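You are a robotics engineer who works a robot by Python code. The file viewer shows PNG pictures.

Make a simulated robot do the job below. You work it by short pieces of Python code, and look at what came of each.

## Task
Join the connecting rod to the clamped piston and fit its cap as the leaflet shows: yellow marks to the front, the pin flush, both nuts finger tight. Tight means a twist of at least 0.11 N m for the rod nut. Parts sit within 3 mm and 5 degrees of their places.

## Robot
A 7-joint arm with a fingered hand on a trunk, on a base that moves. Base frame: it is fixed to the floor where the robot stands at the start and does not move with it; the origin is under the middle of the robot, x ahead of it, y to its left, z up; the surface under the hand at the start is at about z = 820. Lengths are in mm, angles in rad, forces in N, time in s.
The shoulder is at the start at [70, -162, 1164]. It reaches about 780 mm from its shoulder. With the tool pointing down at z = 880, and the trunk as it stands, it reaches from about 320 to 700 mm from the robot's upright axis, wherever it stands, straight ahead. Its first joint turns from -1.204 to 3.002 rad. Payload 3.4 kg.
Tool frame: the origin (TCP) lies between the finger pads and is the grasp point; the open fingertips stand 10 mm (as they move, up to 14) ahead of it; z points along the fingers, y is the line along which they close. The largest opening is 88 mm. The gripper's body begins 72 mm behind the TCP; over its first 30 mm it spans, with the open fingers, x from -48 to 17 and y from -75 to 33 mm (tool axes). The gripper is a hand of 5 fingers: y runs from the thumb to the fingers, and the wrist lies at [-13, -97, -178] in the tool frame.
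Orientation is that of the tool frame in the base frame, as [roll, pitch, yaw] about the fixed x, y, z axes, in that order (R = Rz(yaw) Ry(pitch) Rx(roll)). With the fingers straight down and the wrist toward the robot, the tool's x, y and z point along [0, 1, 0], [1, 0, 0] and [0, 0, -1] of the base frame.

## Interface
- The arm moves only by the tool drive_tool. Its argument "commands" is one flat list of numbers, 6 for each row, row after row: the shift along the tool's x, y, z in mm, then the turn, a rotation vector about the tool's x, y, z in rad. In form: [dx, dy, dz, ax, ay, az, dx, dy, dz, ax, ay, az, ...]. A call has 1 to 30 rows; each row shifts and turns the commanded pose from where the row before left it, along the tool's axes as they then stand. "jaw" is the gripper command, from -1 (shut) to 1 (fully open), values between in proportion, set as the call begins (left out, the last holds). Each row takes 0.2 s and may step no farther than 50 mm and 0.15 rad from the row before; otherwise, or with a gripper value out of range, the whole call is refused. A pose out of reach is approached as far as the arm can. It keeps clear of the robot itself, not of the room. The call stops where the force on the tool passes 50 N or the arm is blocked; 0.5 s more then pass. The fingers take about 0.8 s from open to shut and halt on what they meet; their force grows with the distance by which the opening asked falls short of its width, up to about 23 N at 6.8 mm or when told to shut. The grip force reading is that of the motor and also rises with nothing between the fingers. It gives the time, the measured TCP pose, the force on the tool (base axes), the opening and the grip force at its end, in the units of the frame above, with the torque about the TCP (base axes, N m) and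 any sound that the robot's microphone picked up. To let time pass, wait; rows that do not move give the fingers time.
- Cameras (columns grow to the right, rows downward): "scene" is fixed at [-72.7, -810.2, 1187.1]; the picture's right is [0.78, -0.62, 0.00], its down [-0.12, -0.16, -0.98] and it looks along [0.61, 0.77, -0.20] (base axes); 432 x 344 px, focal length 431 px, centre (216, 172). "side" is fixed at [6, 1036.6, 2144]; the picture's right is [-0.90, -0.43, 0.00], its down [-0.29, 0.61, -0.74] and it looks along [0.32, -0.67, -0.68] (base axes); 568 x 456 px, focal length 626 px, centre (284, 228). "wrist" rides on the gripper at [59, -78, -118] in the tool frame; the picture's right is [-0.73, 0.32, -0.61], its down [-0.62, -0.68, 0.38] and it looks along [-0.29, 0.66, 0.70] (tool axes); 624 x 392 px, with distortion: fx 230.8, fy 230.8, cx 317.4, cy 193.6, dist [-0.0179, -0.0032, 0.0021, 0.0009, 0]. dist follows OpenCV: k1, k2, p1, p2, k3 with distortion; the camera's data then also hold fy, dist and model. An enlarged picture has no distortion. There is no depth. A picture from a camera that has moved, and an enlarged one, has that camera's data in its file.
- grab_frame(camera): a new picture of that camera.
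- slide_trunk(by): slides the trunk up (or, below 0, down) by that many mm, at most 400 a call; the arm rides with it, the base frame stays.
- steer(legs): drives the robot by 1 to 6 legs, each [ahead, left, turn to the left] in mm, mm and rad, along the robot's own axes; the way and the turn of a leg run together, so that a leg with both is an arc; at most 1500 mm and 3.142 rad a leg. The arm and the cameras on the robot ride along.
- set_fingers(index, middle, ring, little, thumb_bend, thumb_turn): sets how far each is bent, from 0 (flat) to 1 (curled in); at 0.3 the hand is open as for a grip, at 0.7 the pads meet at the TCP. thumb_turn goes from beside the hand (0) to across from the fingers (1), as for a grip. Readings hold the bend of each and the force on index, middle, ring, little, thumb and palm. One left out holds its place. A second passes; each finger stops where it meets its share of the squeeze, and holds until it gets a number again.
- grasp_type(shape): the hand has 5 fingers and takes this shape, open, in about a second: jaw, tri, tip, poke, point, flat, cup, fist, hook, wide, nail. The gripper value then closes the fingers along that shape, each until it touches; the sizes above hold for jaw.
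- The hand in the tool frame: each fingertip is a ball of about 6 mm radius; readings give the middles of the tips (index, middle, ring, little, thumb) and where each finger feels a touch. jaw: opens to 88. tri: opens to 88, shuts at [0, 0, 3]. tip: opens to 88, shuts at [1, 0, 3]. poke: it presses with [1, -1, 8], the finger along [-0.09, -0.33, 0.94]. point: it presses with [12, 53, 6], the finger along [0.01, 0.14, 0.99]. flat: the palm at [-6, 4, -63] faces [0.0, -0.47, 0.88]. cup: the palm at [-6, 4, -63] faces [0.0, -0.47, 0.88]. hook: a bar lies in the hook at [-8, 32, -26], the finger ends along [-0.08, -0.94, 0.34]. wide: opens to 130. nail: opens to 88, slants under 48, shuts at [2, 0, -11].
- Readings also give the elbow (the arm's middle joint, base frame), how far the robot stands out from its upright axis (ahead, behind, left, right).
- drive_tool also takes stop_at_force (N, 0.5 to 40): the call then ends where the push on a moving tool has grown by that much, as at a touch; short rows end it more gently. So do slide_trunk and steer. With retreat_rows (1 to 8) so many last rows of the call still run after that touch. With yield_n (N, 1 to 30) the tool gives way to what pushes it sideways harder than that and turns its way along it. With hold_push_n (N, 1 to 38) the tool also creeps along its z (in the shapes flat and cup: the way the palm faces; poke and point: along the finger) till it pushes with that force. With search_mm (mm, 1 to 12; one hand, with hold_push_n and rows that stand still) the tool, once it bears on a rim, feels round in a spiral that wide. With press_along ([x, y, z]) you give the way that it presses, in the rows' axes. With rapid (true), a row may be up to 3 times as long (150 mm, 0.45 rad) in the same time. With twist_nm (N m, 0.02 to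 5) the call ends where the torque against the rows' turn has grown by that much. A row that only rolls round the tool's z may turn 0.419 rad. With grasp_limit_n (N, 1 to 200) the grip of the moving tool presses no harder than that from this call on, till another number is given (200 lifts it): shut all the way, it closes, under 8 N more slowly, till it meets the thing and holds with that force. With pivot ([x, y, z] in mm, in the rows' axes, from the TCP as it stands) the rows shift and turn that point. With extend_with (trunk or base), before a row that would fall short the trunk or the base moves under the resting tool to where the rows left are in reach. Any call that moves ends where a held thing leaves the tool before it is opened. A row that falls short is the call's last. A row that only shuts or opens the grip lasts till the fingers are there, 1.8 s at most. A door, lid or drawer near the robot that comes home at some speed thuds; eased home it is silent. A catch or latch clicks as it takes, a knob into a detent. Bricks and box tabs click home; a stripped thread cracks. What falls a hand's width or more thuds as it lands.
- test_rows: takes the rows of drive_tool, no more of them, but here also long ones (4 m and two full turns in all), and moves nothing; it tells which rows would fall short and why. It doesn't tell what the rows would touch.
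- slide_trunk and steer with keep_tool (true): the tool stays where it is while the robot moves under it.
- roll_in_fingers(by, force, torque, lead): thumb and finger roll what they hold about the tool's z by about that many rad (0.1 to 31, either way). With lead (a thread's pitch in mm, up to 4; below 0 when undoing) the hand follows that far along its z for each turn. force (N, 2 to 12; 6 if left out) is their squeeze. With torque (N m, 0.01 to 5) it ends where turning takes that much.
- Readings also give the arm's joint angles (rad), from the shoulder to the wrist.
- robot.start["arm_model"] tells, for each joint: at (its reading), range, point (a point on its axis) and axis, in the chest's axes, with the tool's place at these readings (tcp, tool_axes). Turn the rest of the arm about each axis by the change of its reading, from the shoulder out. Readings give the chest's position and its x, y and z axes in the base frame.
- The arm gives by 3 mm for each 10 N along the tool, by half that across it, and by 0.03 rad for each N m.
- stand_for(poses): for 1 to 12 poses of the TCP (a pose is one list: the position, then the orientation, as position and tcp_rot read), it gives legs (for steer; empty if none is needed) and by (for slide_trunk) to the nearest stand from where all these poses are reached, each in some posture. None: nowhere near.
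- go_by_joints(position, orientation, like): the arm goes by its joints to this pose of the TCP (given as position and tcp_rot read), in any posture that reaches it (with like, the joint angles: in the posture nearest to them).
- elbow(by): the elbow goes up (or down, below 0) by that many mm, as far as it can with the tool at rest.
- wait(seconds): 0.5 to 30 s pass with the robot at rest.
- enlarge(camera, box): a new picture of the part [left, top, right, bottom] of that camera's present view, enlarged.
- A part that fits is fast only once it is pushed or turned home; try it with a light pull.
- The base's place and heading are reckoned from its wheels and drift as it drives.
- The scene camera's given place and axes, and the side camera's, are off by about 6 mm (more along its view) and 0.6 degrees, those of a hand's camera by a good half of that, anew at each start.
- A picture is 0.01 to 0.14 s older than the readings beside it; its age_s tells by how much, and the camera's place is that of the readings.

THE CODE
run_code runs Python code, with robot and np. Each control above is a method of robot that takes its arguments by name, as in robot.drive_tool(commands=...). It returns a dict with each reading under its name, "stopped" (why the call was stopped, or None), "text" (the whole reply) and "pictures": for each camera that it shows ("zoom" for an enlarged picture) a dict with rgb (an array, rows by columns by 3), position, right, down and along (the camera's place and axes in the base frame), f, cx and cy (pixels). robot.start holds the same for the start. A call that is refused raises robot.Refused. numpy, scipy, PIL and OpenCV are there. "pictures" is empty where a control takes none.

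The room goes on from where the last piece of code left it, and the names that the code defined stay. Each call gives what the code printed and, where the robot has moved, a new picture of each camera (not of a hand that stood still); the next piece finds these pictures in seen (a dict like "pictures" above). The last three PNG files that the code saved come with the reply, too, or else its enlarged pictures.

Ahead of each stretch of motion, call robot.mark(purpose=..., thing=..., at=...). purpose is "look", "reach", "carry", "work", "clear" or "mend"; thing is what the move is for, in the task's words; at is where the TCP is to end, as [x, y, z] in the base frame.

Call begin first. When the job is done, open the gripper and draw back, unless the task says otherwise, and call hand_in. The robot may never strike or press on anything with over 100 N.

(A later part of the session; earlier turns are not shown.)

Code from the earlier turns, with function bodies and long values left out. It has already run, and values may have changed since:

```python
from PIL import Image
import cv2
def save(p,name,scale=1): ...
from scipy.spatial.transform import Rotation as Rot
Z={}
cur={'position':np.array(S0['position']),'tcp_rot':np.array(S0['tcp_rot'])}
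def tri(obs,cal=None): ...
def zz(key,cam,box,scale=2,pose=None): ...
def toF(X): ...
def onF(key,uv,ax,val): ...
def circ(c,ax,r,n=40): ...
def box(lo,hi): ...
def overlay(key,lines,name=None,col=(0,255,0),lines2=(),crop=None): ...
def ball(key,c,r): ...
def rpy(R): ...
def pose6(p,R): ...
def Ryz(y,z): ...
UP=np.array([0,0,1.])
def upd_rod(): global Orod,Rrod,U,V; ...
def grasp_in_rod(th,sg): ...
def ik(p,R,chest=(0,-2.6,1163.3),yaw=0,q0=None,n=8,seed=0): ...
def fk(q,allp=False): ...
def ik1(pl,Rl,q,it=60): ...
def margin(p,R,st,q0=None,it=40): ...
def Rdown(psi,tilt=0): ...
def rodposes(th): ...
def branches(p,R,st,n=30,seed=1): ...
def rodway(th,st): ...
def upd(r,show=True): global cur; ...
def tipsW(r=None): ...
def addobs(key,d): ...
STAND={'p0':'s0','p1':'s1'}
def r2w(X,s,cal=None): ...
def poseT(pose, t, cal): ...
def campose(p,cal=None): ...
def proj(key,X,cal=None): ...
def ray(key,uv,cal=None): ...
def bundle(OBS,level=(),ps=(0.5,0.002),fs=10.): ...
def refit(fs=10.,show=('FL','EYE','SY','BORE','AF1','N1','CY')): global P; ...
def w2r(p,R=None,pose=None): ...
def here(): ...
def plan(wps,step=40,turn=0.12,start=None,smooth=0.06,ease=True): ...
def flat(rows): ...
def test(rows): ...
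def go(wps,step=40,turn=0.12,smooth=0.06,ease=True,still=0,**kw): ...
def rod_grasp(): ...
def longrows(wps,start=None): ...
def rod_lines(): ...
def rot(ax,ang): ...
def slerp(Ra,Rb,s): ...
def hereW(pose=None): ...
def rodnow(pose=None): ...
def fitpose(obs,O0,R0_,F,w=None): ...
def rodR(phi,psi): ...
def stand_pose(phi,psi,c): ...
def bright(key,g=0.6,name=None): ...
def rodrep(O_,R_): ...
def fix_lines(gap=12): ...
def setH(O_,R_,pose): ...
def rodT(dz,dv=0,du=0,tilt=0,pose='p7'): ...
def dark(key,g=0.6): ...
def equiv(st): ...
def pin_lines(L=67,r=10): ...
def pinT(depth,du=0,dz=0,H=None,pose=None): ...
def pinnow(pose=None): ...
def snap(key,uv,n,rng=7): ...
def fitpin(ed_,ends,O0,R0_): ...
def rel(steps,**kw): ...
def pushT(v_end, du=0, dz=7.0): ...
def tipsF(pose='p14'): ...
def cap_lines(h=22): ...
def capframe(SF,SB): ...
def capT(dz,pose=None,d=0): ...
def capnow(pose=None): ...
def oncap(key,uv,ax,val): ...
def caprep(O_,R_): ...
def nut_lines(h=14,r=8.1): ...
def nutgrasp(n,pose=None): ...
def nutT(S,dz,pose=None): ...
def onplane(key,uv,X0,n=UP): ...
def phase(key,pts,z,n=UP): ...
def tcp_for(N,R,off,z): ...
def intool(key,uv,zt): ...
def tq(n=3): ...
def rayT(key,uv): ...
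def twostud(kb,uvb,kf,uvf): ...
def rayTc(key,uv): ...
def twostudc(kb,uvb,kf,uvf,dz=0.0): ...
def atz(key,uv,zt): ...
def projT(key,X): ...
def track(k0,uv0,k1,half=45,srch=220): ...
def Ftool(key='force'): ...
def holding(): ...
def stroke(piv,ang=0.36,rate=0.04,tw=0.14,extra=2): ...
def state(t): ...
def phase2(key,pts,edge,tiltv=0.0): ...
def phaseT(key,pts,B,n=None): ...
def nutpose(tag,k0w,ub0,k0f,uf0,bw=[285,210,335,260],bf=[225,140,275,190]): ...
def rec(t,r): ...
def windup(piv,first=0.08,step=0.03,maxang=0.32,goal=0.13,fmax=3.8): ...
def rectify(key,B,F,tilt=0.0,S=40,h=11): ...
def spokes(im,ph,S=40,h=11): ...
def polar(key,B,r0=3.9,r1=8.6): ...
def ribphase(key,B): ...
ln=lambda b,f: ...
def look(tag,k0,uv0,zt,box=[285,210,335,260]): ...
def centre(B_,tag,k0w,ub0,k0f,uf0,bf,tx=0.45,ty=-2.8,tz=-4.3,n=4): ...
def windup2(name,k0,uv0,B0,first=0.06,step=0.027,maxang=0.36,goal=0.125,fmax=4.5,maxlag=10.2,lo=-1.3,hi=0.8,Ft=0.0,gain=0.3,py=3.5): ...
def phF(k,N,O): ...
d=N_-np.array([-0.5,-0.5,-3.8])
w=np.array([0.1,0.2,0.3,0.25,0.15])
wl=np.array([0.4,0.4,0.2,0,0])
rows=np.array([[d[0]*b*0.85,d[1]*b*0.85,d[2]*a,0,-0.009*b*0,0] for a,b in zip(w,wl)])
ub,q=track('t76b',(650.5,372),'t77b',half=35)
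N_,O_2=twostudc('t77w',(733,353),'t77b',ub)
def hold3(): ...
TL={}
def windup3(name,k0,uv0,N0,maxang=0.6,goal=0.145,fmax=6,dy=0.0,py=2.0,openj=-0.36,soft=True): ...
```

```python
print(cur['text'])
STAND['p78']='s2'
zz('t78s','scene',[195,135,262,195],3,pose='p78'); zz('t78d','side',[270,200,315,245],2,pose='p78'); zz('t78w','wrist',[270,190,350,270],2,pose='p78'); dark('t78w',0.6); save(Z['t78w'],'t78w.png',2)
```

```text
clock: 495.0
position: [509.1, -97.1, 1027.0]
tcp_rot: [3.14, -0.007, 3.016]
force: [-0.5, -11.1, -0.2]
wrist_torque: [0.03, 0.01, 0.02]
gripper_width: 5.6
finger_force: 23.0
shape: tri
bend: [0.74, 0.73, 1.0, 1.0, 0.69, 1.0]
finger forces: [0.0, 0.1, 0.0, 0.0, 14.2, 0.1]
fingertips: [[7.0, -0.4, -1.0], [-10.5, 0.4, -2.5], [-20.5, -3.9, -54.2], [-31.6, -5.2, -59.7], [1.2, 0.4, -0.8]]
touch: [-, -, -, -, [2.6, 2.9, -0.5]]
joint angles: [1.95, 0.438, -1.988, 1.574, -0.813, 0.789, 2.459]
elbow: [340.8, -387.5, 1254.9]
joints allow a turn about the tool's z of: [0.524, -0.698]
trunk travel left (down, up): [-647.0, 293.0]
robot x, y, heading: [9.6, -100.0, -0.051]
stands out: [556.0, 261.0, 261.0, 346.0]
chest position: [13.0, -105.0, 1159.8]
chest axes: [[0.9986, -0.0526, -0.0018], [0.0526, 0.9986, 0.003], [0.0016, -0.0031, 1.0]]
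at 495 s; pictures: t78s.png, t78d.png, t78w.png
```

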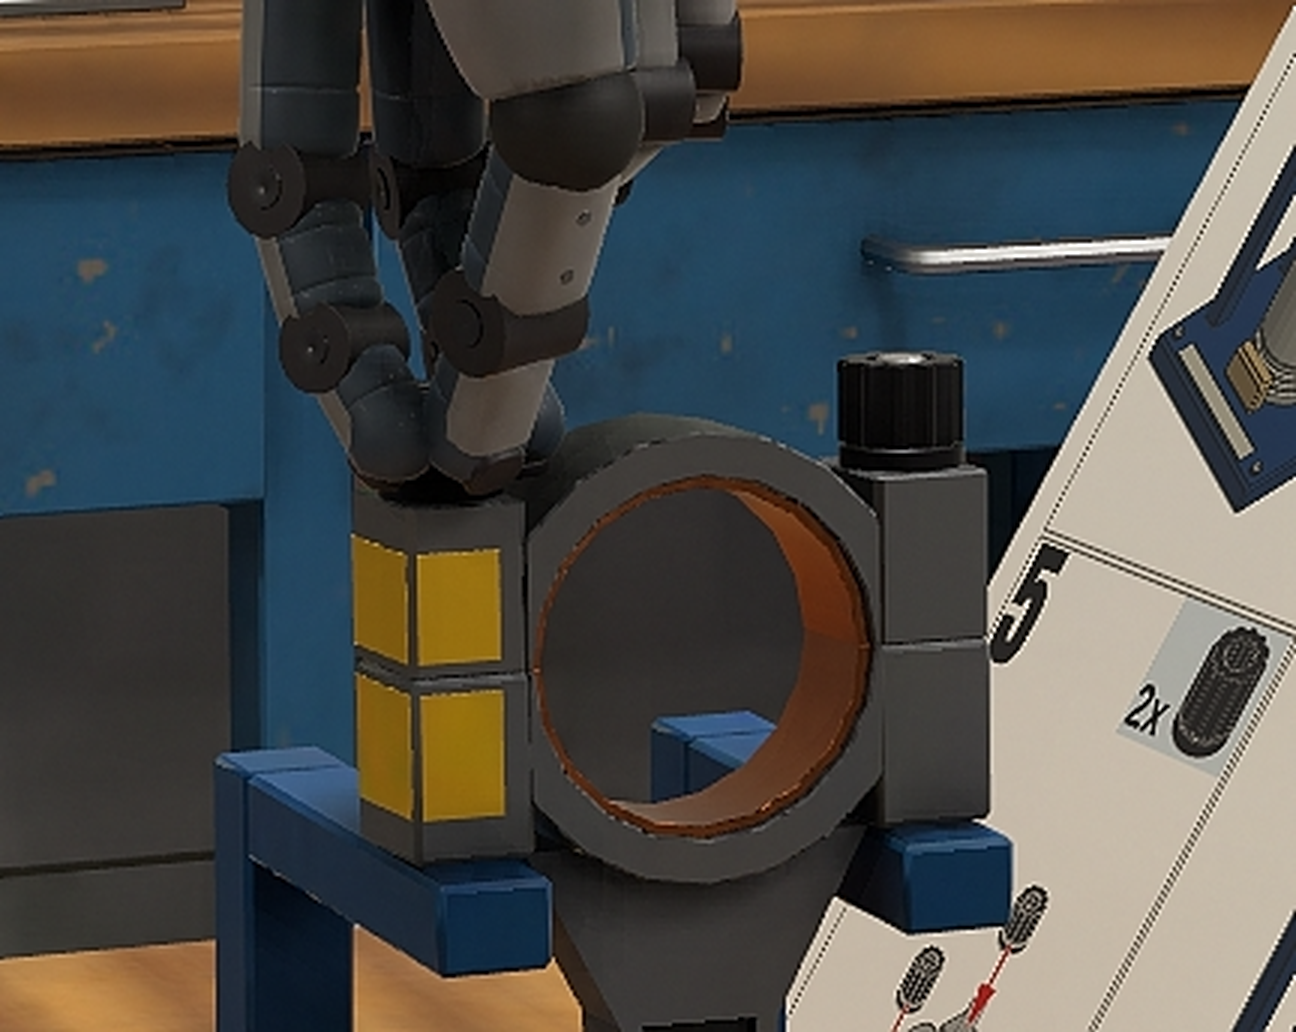

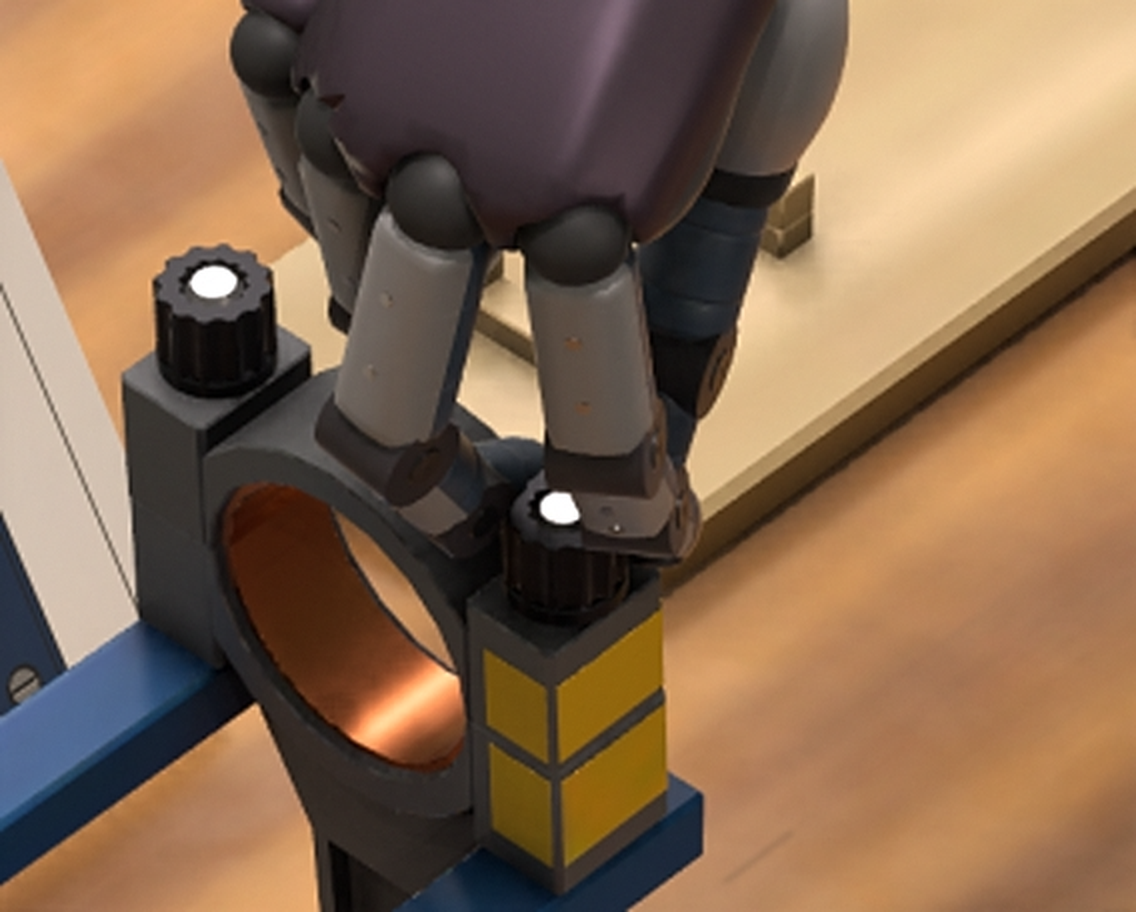

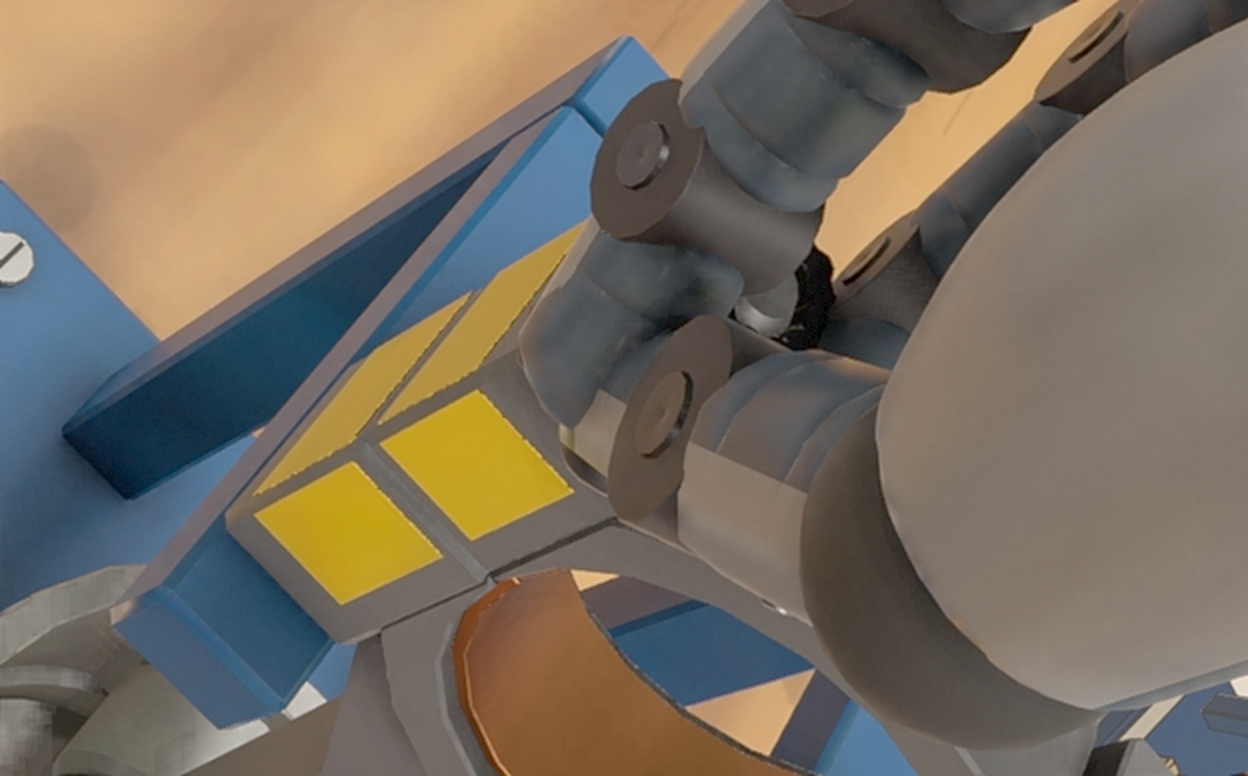

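```python
p0,R0_=here()
robot.mark(purpose='mend',thing='second rod nut',at=[float(x) for x in p0+UP*24])
r=upd(robot.drive_tool(commands=[0,-3.5,0,0,0,0, 0,-3.5,-2,0,0,0, 0,0,-7,0,0,0, 0,0,-8,0,0,0, 0,2,-5,0,0,0],grasp_limit_n=2)); state('lift')
if here()[0][2]<1046:
    dz=1051-here()[0][2]; upd(robot.drive_tool(commands=[0,0,-dz/3,0,0,0]*3)); state('lift2')
print(cur['finger forces'],cur['fingertips'])
STAND['p79']='s2'
zz('t79s','scene',[195,135,262,195],3,pose='p79'); zz('t79d','side',[270,200,315,245],2,pose='p79'); zz('t79p','scene',[222,215,258,245],3)
```

```text
{'stopped': 'stopped in row 5: the held thing left the tool; the commanded pose is now the measured one', 'clock': 496.5, 'position': [507.3, -98.4, 1041.1], 'tcp_rot': [3.138, -0.008, 3.017], 'force': [-0.5, -0.1, -0.8], 'wrist_torque': [0.01, -0.01, 0.0], 'gripper_width': 1.8, 'finger_force': 3.1}
lift clk 496.5 stop stopped in row 5: the held thing left the tool; the commanded pose is now the measured one Tz 0.0 Ft [ 0.5 -0.2  0.8] yaw 3.017 ff 0.0 0.0 tips [6.0, 2.3, 2.0] [1.3, 0.2, -0.2] touch None None
{'stopped': None, 'clock': 497.8, 'position': [506.9, -98.8, 1052.4], 'tcp_rot': [3.14, -0.008, 3.017], 'force': [-0.1, -0.4, -0.1], 'wrist_torque': [0.02, -0.01, 0.02], 'gripper_width': 0.6, 'finger_force': 1.6}
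lift2 clk 497.8 stop None Tz 0.02 Ft [ 0.  -0.4  0.1] yaw 3.017 ff 0.0 0.0 tips [5.5, 4.0, 2.4] [0.3, -4.8, 2.1] touch None None
[0.0, 0.0, 0.0, 0.0, 0.0, 0.0] [[5.5, 4.0, 2.4], [-8.0, 4.3, 2.3], [-20.8, -4.5, -50.6], [-31.0, -5.7, -55.6], [0.3, -4.8, 2.1]]
at 498 s; pictures: scene, wrist, side, t79s.png, t79d.png, t79p.png
```

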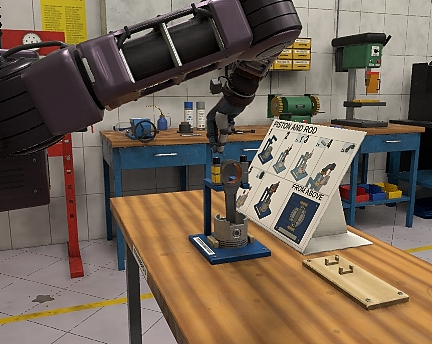

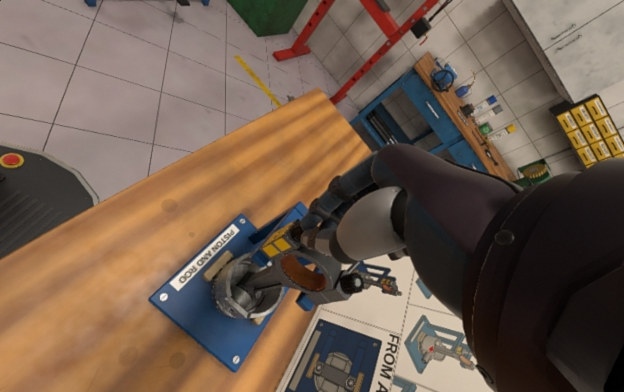

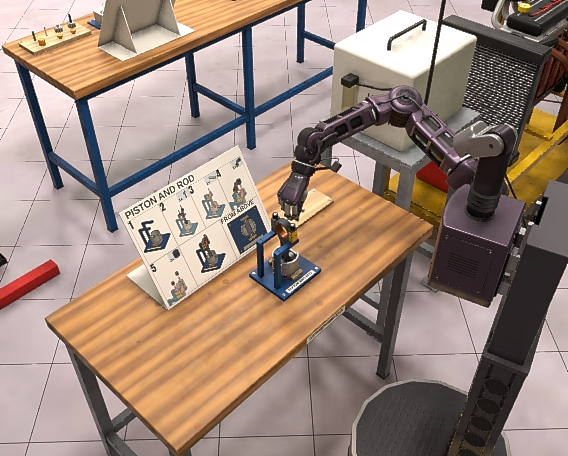

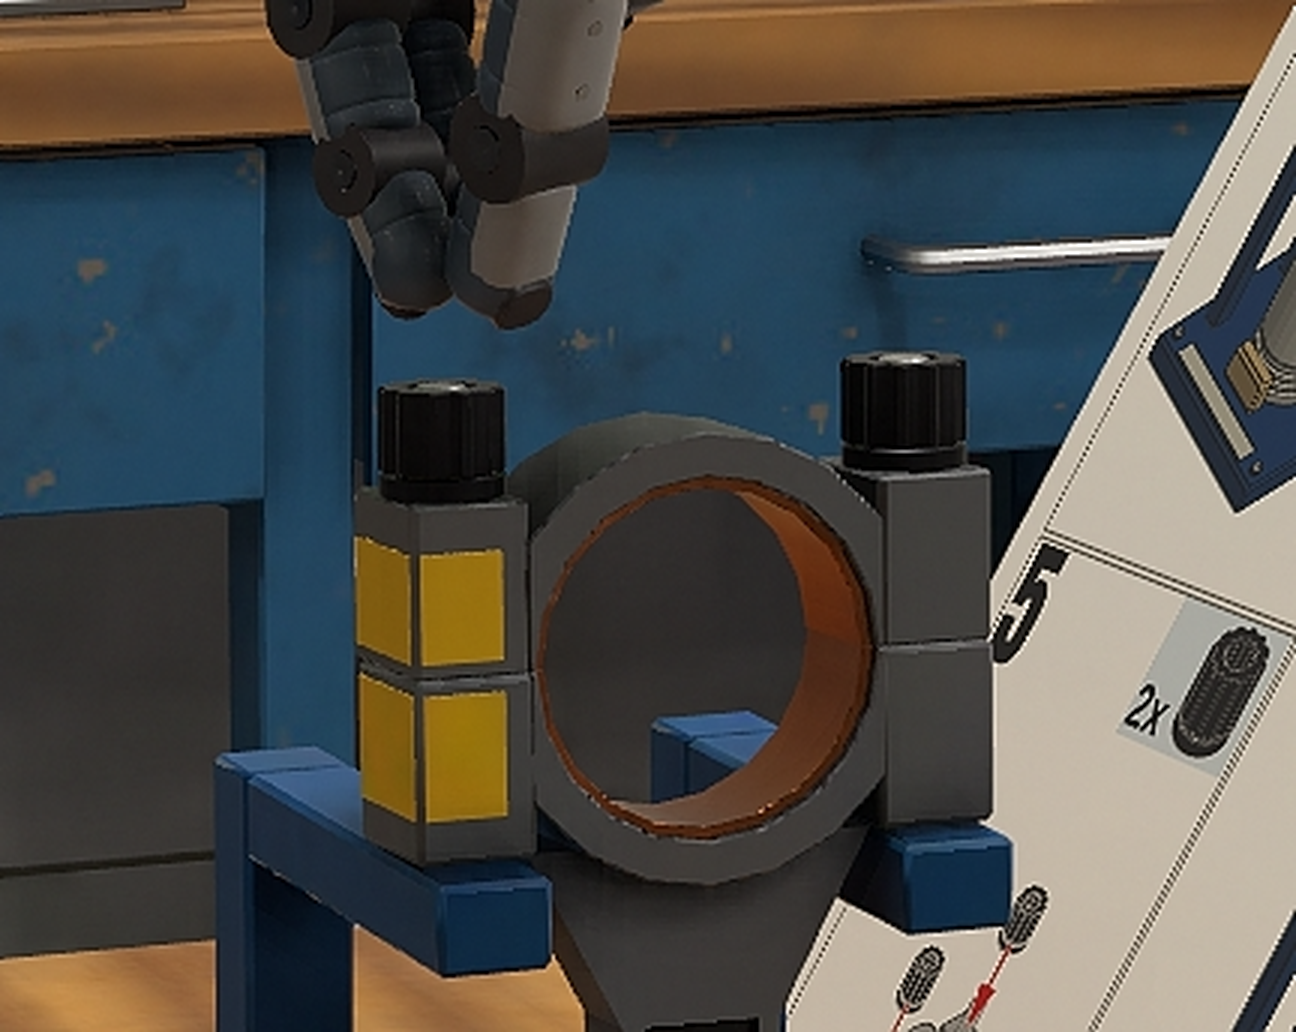

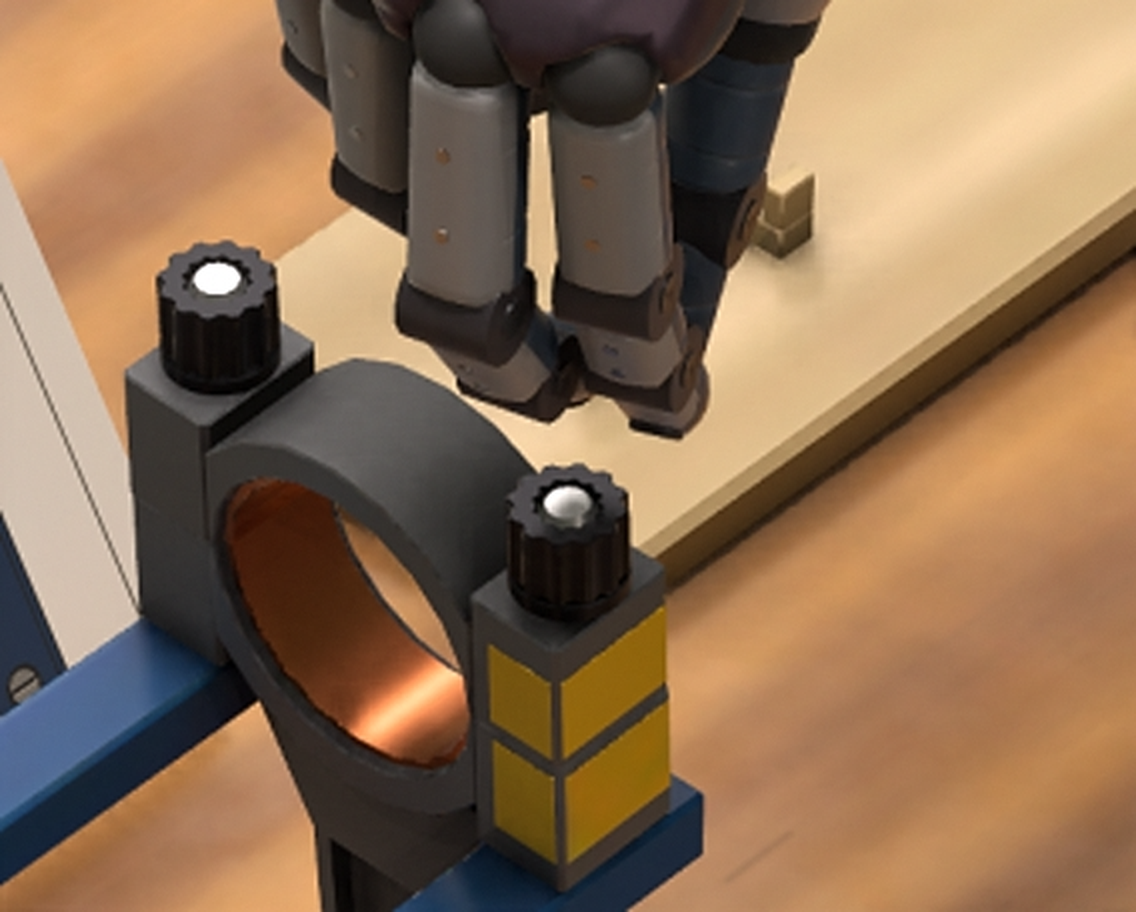

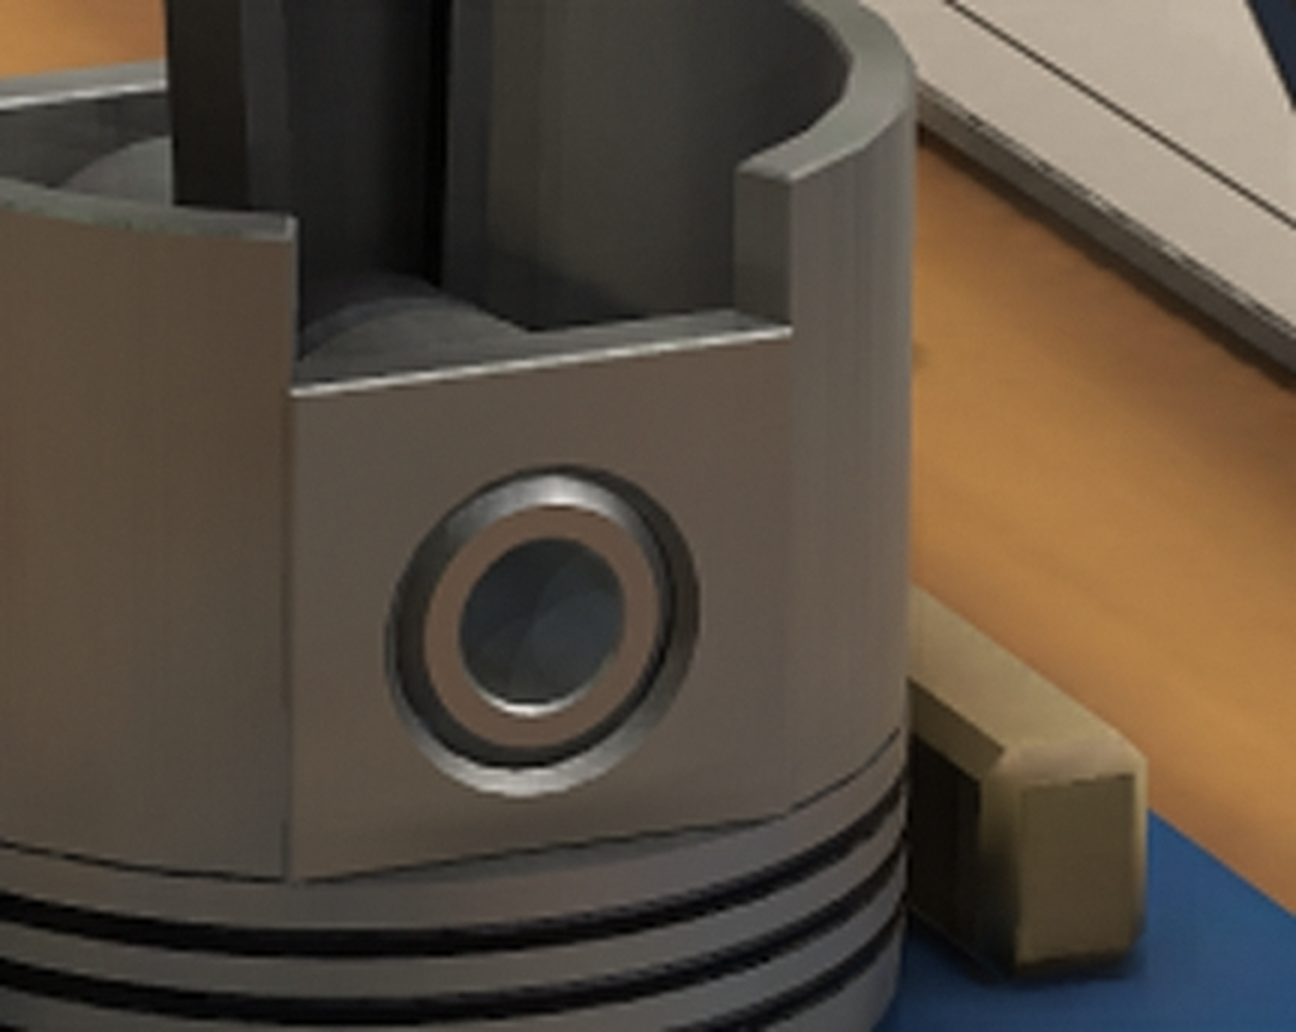

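```python
print(tri({'t79s':(441,386),'t79d':(567,502)}),tri({'t79s':(903,358),'t79d':(217,278)}))
print([toF(tri(o)[0]).round(1) for o in ({'t79s':(441,386),'t79d':(567,502)},{'t79s':(903,358),'t79d':(217,278)})])
ks=[k for k in Z if Z[k]['cam']=='wrist']; print(ks)
for k,uv,zt in (('t68w',(680,357),-2.8),('t69w',(711.7,373.5),-2.3),('t70w',(727,335),-2.3),('t71w',(778,333),-2.3),('t73w',(780,347),-2.3),('t74w',(722,348),-2.5),('t75w',(690,329),-3)):
    B=atz(k,uv,zt); print(k,B.round(2),ribphase(k,B))
for k in ['A_0','A_1','A_2','A_3','B_0','B_1','B_2','B_3','B_4','B_5']:
    uv,q=track('n64w',(713.4,383.8),k,half=30); B=atz(k,uv,-4); print(k,B.round(2),q,ribphase(k,B),np.round(Rot.from_matrix(Z[k]['tcp'][1]).as_euler('xyz')[2],3))
```

```text
(array([ 509.81 ,  -84.655, 1032.87 ]), array([0.161, 0.161])) (array([ 570.46 , -104.887, 1032.938]), array([0.186, 0.186]))
[array([ -27.1,    1.8, 1032.9]), array([  36.8,    1.2, 1032.9])]
['wr_fix', 'wr_tray', 'wr_cap', 'wr_rod', 'wr_pis', 'wr_tips', 'w1_fix', 'w1_rod', 'w1_tray', 'w2_rod', 'w2_fix', 'w3_rod', 'w4_rod', 'w5_rod', 'w6_rod', 'w7_rod', 'w7_fix', 'w8', 'w9', 'w10', 'w11_fix', 'w11_tray', 'w12', 'w13', 'w14', 'w15', 'w17', 'w18', 'w18b', 'w19b', 'w20', 'w22', 'w23', 'w24', 'w24b', 'w28', 'w29', 'w30', 'n31w', 'n37w', 'n38w', 'n39w', 'n40w', 'm3', 'm6', 'm9', 'n42w', 'n43w', 'n43w2', 'n44w', 'n45w', 'n47w', 'n47f', 'n48w', 'n48f', 'n49w', 'n49f', 'n50w', 'n50f', 'n51w', 'n52w', 'n52f', 'n53w', 'n53f', 'n54w', 'n54f', 'n55w', 'n55f', 'n56w', 'n56f', 'n57w', 'n57f', 'n58w', 'n58f', 'n59w', 'n59f', 'n60w', 'n60f', 'n61w', 'n61f', 'n62w', 'n62f', 'A_0', 'A_1', 'A_2', 'A_3', 'n63w', 'n63f', 'n64w', 'n64f', 'B_0', 'B_1', 'B_2', 'B_3', 'B_4', 'B_5', 'n65w', 'n65f', 't67w', 't68w', 't69w', 't70w', 't71w', 't73w', 't74w',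 't75w', 't75b', 't76w', 't76b', 't77w', 't77b', 't77x', 'C_0', 'C_1', 'C_2', 't78w']
t68w [ 1.99 -2.1  -2.8 ] ([np.float64(20.6), np.float64(24.8), np.float64(23.8)], [np.float64(0.28), np.float64(0.83)])
t69w [-0.58 -1.36 -2.3 ] ([np.float64(25.3), np.float64(25.0), np.float64(25.0)], [np.float64(0.23), np.float64(0.93)])
t70w [-0.75  1.14 -2.3 ] ([np.float64(13.5), np.float64(14.4), np.float64(14.0)], [np.float64(0.53), np.float64(0.63)])
t71w [-0.29  1.56 -2.3 ] ([np.float64(15.6), np.float64(17.6), np.float64(16.7)], [np.float64(0.51), np.float64(0.57)])
t73w [-0.72  0.95 -2.3 ] ([np.float64(14.0), np.float64(14.8), np.float64(14.4)], [np.float64(0.87), np.float64(0.77)])
t74w [-0.22  0.08 -2.5 ] ([np.float64(22.0), np.float64(22.1), np.float64(22.1)], [np.float64(1.2), np.float64(1.27)])
t75w [ 1.57 -0.15 -3.  ] ([np.float64(23.5), np.float64(24.0), np.float64(23.7)], [np.float64(0.69), np.float64(0.65)])
A_0 [ 1.05 -1.36 -4.  ] 0.94 ([np.float64(5.6), np.float64(7.0), np.float64(6.2)], [np.float64(0.37), np.float64(0.22)]) 3.071
A_1 [ 1.03 -0.78 -4.  ] 0.95 ([np.float64(0.9), np.float64(10.7), np.float64(1.0)], [np.float64(0.47), np.float64(0.02)]) 2.995
A_2 [ 0.67 -0.51 -4.  ] 0.95 ([np.float64(0.3), np.float64(15.1), np.float64(0.4)], [np.float64(0.43), np.float64(0.09)]) 2.961
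A_3 [ 5.28  0.09 -4.  ] 0.96 ([np.float64(29.7), np.float64(0.2), np.float64(29.9)], [np.float64(0.56), np.float64(0.46)]) 2.93
B_0 [ 0.   -2.32 -4.  ] 0.96 ([np.float64(28.4), np.float64(17.2), np.float64(24.7)], [np.float64(0.41), np.float64(0.29)]) 2.934
B_1 [-0.64 -2.64 -4.  ] 0.97 ([np.float64(25.8), np.float64(14.7), np.float64(23.7)], [np.float64(0.51), np.float64(0.23)]) 2.876
B_2 [-0.76 -2.28 -4.  ] 0.97 ([np.float64(25.8), np.float64(20.2), np.float64(24.1)], [np.float64(0.54), np.float64(0.26)]) 2.851
B_3 [-0.55 -2.44 -4.  ] 0.98 ([np.float64(25.7), np.float64(17.4), np.float64(23.5)], [np.float64(0.5), np.float64(0.23)]) 2.823
B_4 [-0.12 -3.01 -4.  ] 0.97 ([np.float64(24.0), np.float64(15.7), np.float64(21.8)], [np.float64(0.57), np.float64(0.26)]) 2.794
B_5 [ 2.63 -3.15 -4.  ] 0.97 ([np.float64(24.5), np.float64(23.7), np.float64(24.1)], [np.float64(0.47), np.float64(0.46)]) 2.768
at 498 s; pictures: none, as the robot has not moved
```

```python
kk=['n31w','n37w','n38w','n39w','n40w','m3','m6','m9','n42w','n43w','n43w2','n44w','n45w','n47w','n48w','n49w']
ims=[]
for k in kk:
    im=np.asarray(Z[k]['rgb']).astype(np.uint8).copy(); im=cv2.resize(im,(416,260)); cv2.putText(im,k+' s%d'%Z[k]['scale'],(5,20),0,0.7,(0,255,0),2); ims.append(im)
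    print(k,np.asarray(Z[k]['rgb']).shape,Z[k]['f'],np.round(Z[k]['tcp'][0],1),np.round(Rot.from_matrix(Z[k]['tcp'][1]).as_euler('xyz')[2],3))
Image.fromarray(np.vstack([np.hstack(ims[i:i+4]) for i in range(0,16,4)])).save('mont.png')
```

```text
n31w (388, 624, 3) 895.1 [ 569.4 -109.7 1045.2] 2.827
n37w (388, 624, 3) 1795.1 [ 570.5 -110.4 1029.8] 2.659
n38w (388, 624, 3) 1795.1 [ 572.1 -112.3 1029.4] 2.362
n39w (388, 624, 3) 1795.1 [ 571.  -109.2 1029.6] 3.001
n40w (388, 624, 3) 1795.1 [ 571.1 -105.2 1031.1] 2.714
m3 (388, 624, 3) 463.4 [ 571.1 -105.2 1031.1] 2.714
m6 (388, 624, 3) 463.4 [ 572.5 -103.5 1047. ] 2.716
m9 (388, 624, 3) 1984.2 [ 572.5 -103.5 1047. ] 2.716
n42w (388, 624, 3) 1795.1 [ 568.7 -117.6 1030.4] 2.867
n43w (388, 624, 3) 1795.1 [ 572.1 -111.6 1029.4] 2.867
n43w2 (388, 624, 3) 2237.8 [ 572.1 -111.6 1029.4] 2.867
n44w (388, 624, 3) 1795.1 [ 576.3 -114.5 1028.1] 2.688
n45w (388, 624, 3) 1795.1 [ 570.3 -120.3 1030.1] 2.887
n47w (388, 624, 3) 1795.1 [ 571.8 -111.4 1028.6] 2.892
n48w (388, 624, 3) 1795.1 [ 570.3 -108.7 1028.7] 2.892
n49w (388, 624, 3) 1795.1 [ 570.2 -109.  1029. ] 2.892
at 498 s; pictures: mont.png
```

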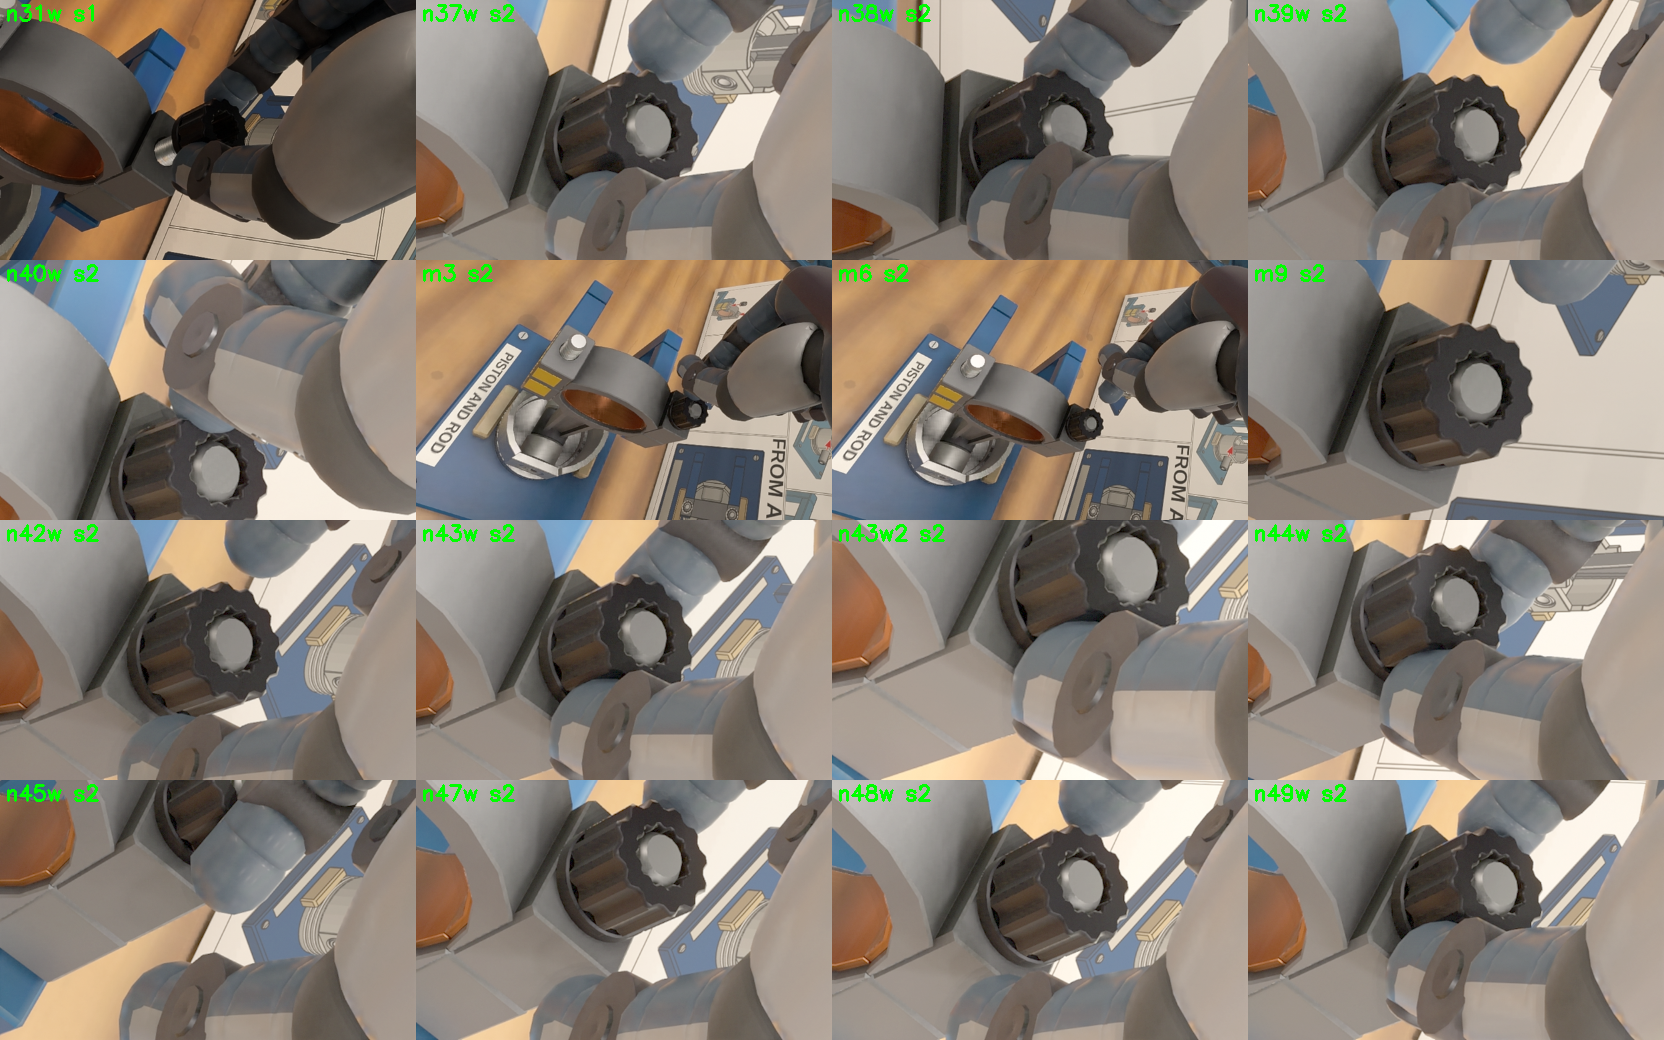

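```python
p=dict(Z['n31w']); im=np.asarray(p['rgb']).astype(np.float32); im=((im/255)**0.45*255).astype(np.uint8)
Image.fromarray(im[120:260,230:420]).resize((190*6,140*6),Image.LANCZOS).save('n31.png')
for k in ['n37w','n38w','n39w','n42w','n43w','n44w','n47w','n48w','n49w','n50w','n51w','n52w','n53w','n54w','n55w','n56w','n57w','n58w','n59w','n60w','n61w','n62w','n63w','n64w','n65w']:
    if abs(Z[k]['f']-Z['n64w']['f'])<1: 
        uv,q=track('n64w',(713.4,383.8),k,half=30)
    else:
        s_=Z[k]['f']/Z['n64w']['f']; t=dict(Z['n64w']); t['rgb']=cv2.resize(np.asarray(t['rgb']),None,fx=s_,fy=s_); Z['_t']=t
        uv,q=track('_t',(713.4*s_,383.8*s_),k,half=int(30*s_))
    zt=Z[k]['tcp'][0][2]-1032.8
    B=atz(k,uv,zt); yw=Rot.from_matrix(Z[k]['tcp'][1]).as_euler('xyz')[2]%(2*np.pi); ph=ribphase(k,B)
    print(k,'q%.2f'%q,B.round(1),'yaw %.3f'%yw,[float(x) for x in ph[0]],[float(x) for x in ph[1]],'world ph %.1f'%((ph[0][0]-np.degrees(yw-2.827))%30))
```

```text
n37w q0.98 [-0.1 -2.2 -3. ] yaw 2.659 [6.6, 4.4, 5.7] [0.96, 0.66] world ph 16.2
n38w q0.93 [ 0.2 -2.5 -3.4] yaw 2.362 [25.8, 27.1, 26.3] [0.54, 0.35] world ph 22.4
n39w q0.99 [ 0.5 -3.6 -3.2] yaw 3.001 [4.9, 5.4, 5.0] [1.25, 0.45] world ph 24.9
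n42w q0.99 [ 0.5 -0.7 -2.4] yaw 2.867 [26.3, 25.4, 25.9] [1.26, 1.1] world ph 24.0
n43w q0.98 [ 1.5 -0.9 -3.4] yaw 2.867 [23.5, 23.2, 23.3] [0.64, 0.7] world ph 21.2
n44w q0.96 [ 6.5  0.  -4.7] yaw 2.688 [11.0, 13.6, 11.3] [0.82, 0.1] world ph 19.0
n47w q0.96 [ 1.6  4.4 -4.2] yaw 2.892 [25.1, 9.8, 25.3] [0.61, 0.28] world ph 21.4
n48w q0.97 [-0.3  1.8 -4.1] yaw 2.892 [26.1, 0.6, 26.4] [0.79, 0.06] world ph 22.4
n49w q0.98 [-0.6  1.8 -3.8] yaw 2.892 [25.4, 12.9, 24.5] [0.63, 0.18] world ph 21.7
n50w q0.99 [-0.1  0.2 -3.6] yaw 2.892 [26.8, 25.7, 26.4] [1.03, 0.7] world ph 23.1
n51w q0.97 [ -3.3 -10.5  -2. ] yaw 2.523 [8.2, 7.6, 7.9] [0.73, 0.77] world ph 25.6
n52w q0.95 [ 0.2 -2.1 12.1] yaw 3.174 [15.4, 13.6, 14.5] [1.05, 0.92] world ph 25.5
n53w q0.95 [ 1.5 -4.2 -4. ] yaw 3.173 [10.7, 8.1, 9.9] [0.92, 0.4] world ph 20.9
n54w q0.97 [ 0.2 -2.4 -5.8] yaw 3.173 [10.8, 11.0, 10.9] [1.23, 0.91] world ph 21.0
n55w q0.97 [-0.7 -2.2 -5. ] yaw 3.173 [10.6, 11.3, 10.9] [1.24, 0.99] world ph 20.8
n56w q0.97 [-0.2 -2.6 -4.4] yaw 3.173 [10.8, 11.0, 10.9] [1.29, 0.99] world ph 21.0
n57w q0.97 [ -2.9 -13.4  -2.8] yaw 2.855 [29.0, 27.5, 28.5] [0.72, 0.36] world ph 27.4
n58w q0.98 [ 0.8 -3.8 -3. ] yaw 2.855 [25.7, 24.4, 25.3] [0.97, 0.43] world ph 24.1
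n59w q0.70 [-7.3 -9.1 -2.2] yaw 2.854 [10.9, 12.0, 11.6] [0.06, 0.1] world ph 9.4
n60w q0.95 [ 1.8  2.8 13.3] yaw 3.073 [8.5, 7.5, 8.1] [1.0, 0.75] world ph 24.4
n61w q0.98 [ 0.4 -3.6 -5.2] yaw 3.073 [8.6, 8.5, 8.6] [1.14, 0.75] world ph 24.5
n62w q0.98 [ 0.7 -2.6 -4.1] yaw 3.071 [8.7, 8.1, 8.4] [1.19, 0.87] world ph 24.7
n63w q0.99 [ 2.7 -0.6 -4.4] yaw 2.934 [30.0, 1.6, 0.4] [1.1, 0.36] world ph 23.9
n64w q1.00 [ 0.6 -3.1 -4.1] yaw 2.934 [0.4, 1.2, 0.7] [1.16, 0.53] world ph 24.3
n65w q0.97 [ 0.3 -2.8 -3.4] yaw 2.766 [23.0, 21.2, 22.2] [1.08, 0.84] world ph 26.5
at 498 s; pictures: n31.png
```

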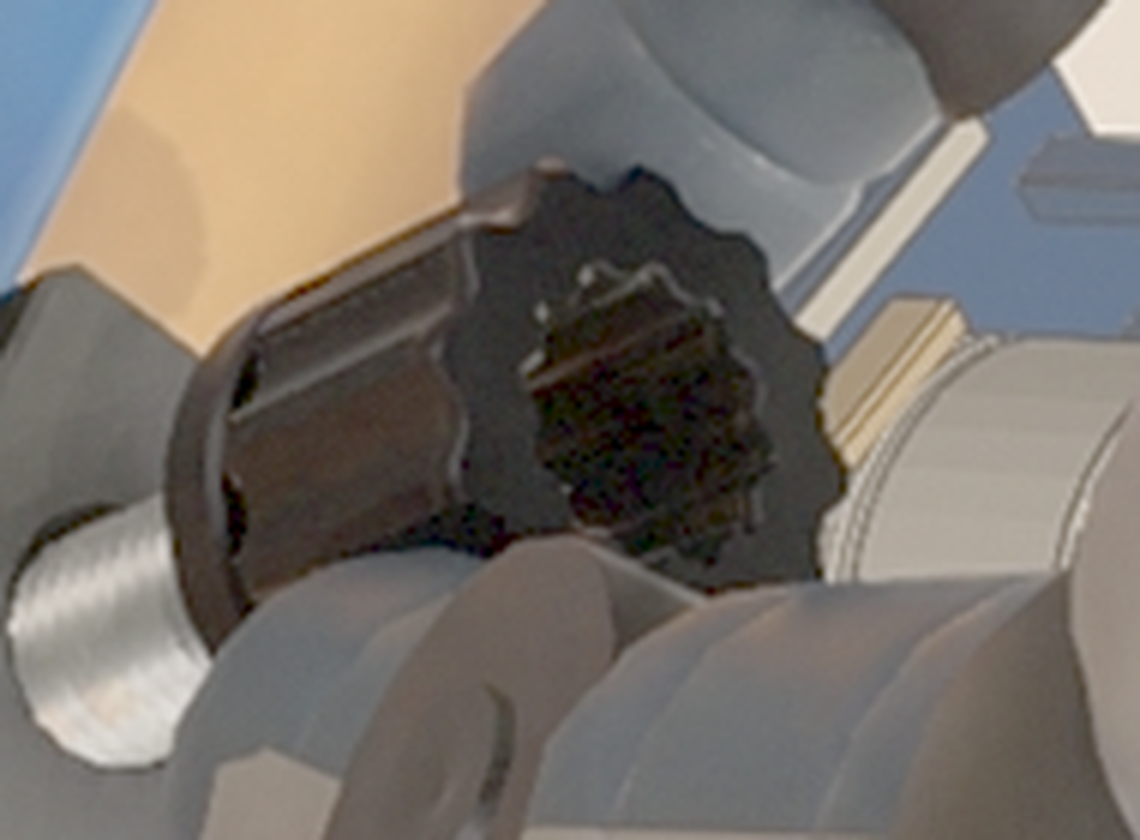

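```python
cr=[(548,160),(640,168),(742,232),(820,345),(848,480),(462,210),(438,345),(455,485)]
Q=np.array([atz('n31w',(u/6+230,v/6+120),-2)[:2] for u,v in cr]); A_=np.c_[2*Q,np.ones(len(Q))]; s_=np.linalg.lstsq(A_,(Q**2).sum(1),rcond=None)[0]
print(s_[:2],np.sqrt(s_[2]+s_[0]**2+s_[1]**2), np.degrees(np.arctan2(Q[:,1]-s_[1],Q[:,0]-s_[0])).round(0), np.degrees(np.arctan2(Q[:,1]-s_[1],Q[:,0]-s_[0])).round(0)%30)
ims=[cv2.resize(np.asarray(Z[k]['rgb'])[:,130:530],None,fx=1.0,fy=1.0) for k in ['A_0','A_1','A_2','A_3','C_0','C_1','t70w','t75w']]
Image.fromarray(np.vstack([np.hstack(ims[i:i+4]) for i in (0,4)])).save('seq.png')
```

```text
[-1.021 -0.029] 7.772851269292215 [ 40.  66.  97. 130. 161.  11. -21. -53.] [10.  6.  7. 10. 11. 11.  9.  7.]
at 498 s; pictures: seq.png
```

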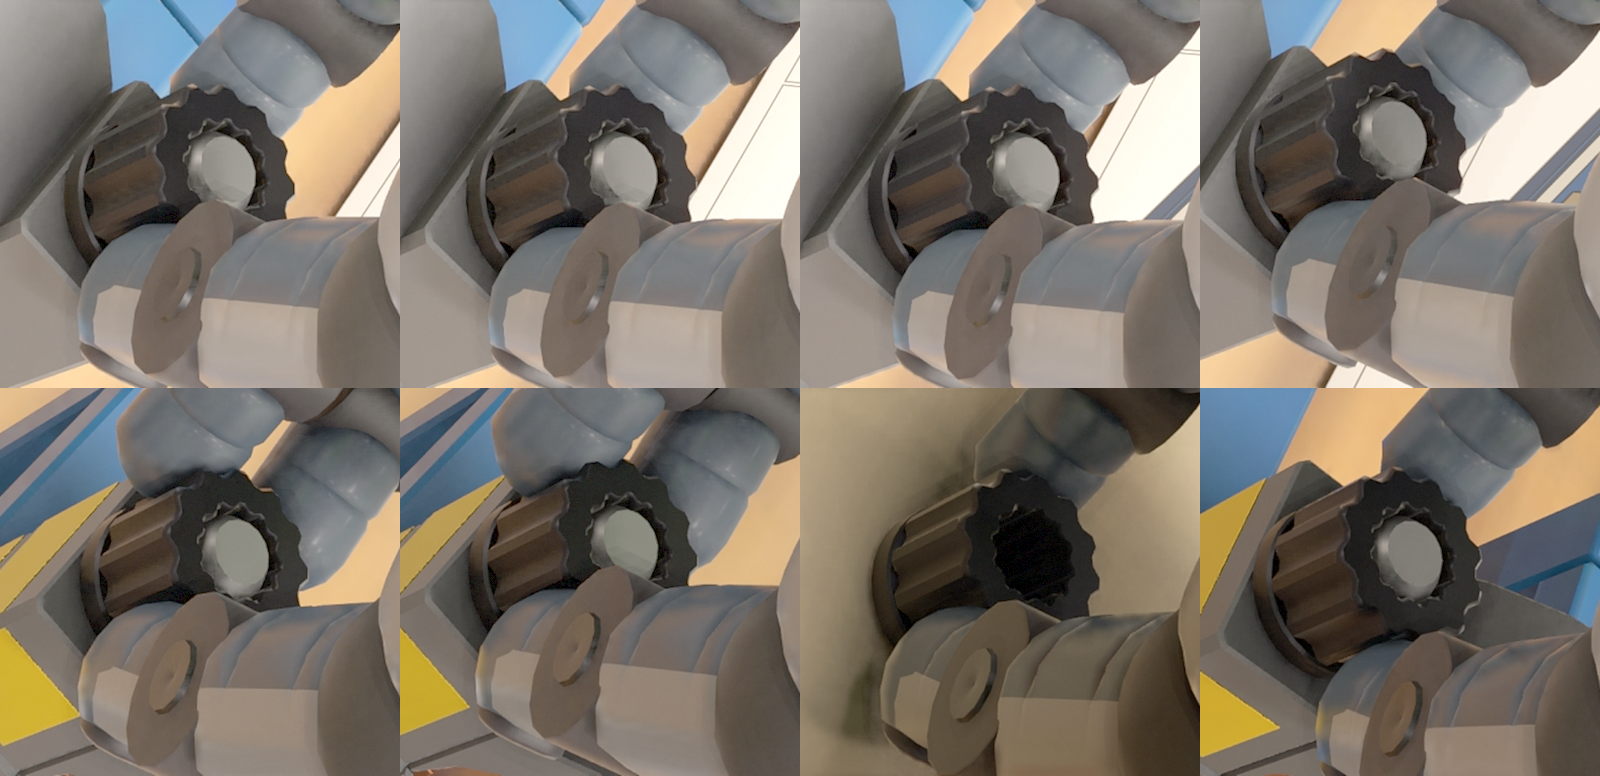

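```python
upd(robot.grasp_type(shape='tip')); print(cur['fingertips'])
STAND['p80']='s2'
zz('t80w','wrist',[275,200,325,250],2,pose='p80'); dark('t80w',0.6); save(Z['t80w'],'t80w.png',2)
zz('t80b','wrist',[328,258,378,308],2,pose='p80'); dark('t80b',0.6); save(Z['t80b'],'t80b.png',2)
print(track('t76w',(685.5,368),'t80w',half=35),track('t76b',(650.5,372),'t80b',half=30))
```

```text
{'stopped': None, 'clock': 498.7, 'position': [506.9, -98.7, 1052.4], 'tcp_rot': [3.14, -0.008, 3.017], 'force': [0.3, -0.2, -0.4], 'wrist_torque': [-0.01, 0.0, -0.03], 'gripper_width': 75.7, 'finger_force': 0.1}
[[1.2, 47.4, 1.7], [-8.5, -2.9, -37.5], [-20.9, -6.2, -46.9], [-29.9, -6.7, -52.7], [-1.2, -49.0, 2.4]]
((np.float32(743.4), np.float32(438.1)), 0.92) ((np.float32(138.5), np.float32(269.8)), 0.61)
at 500 s; pictures: scene, wrist, side, t80w.png, t80b.png
```

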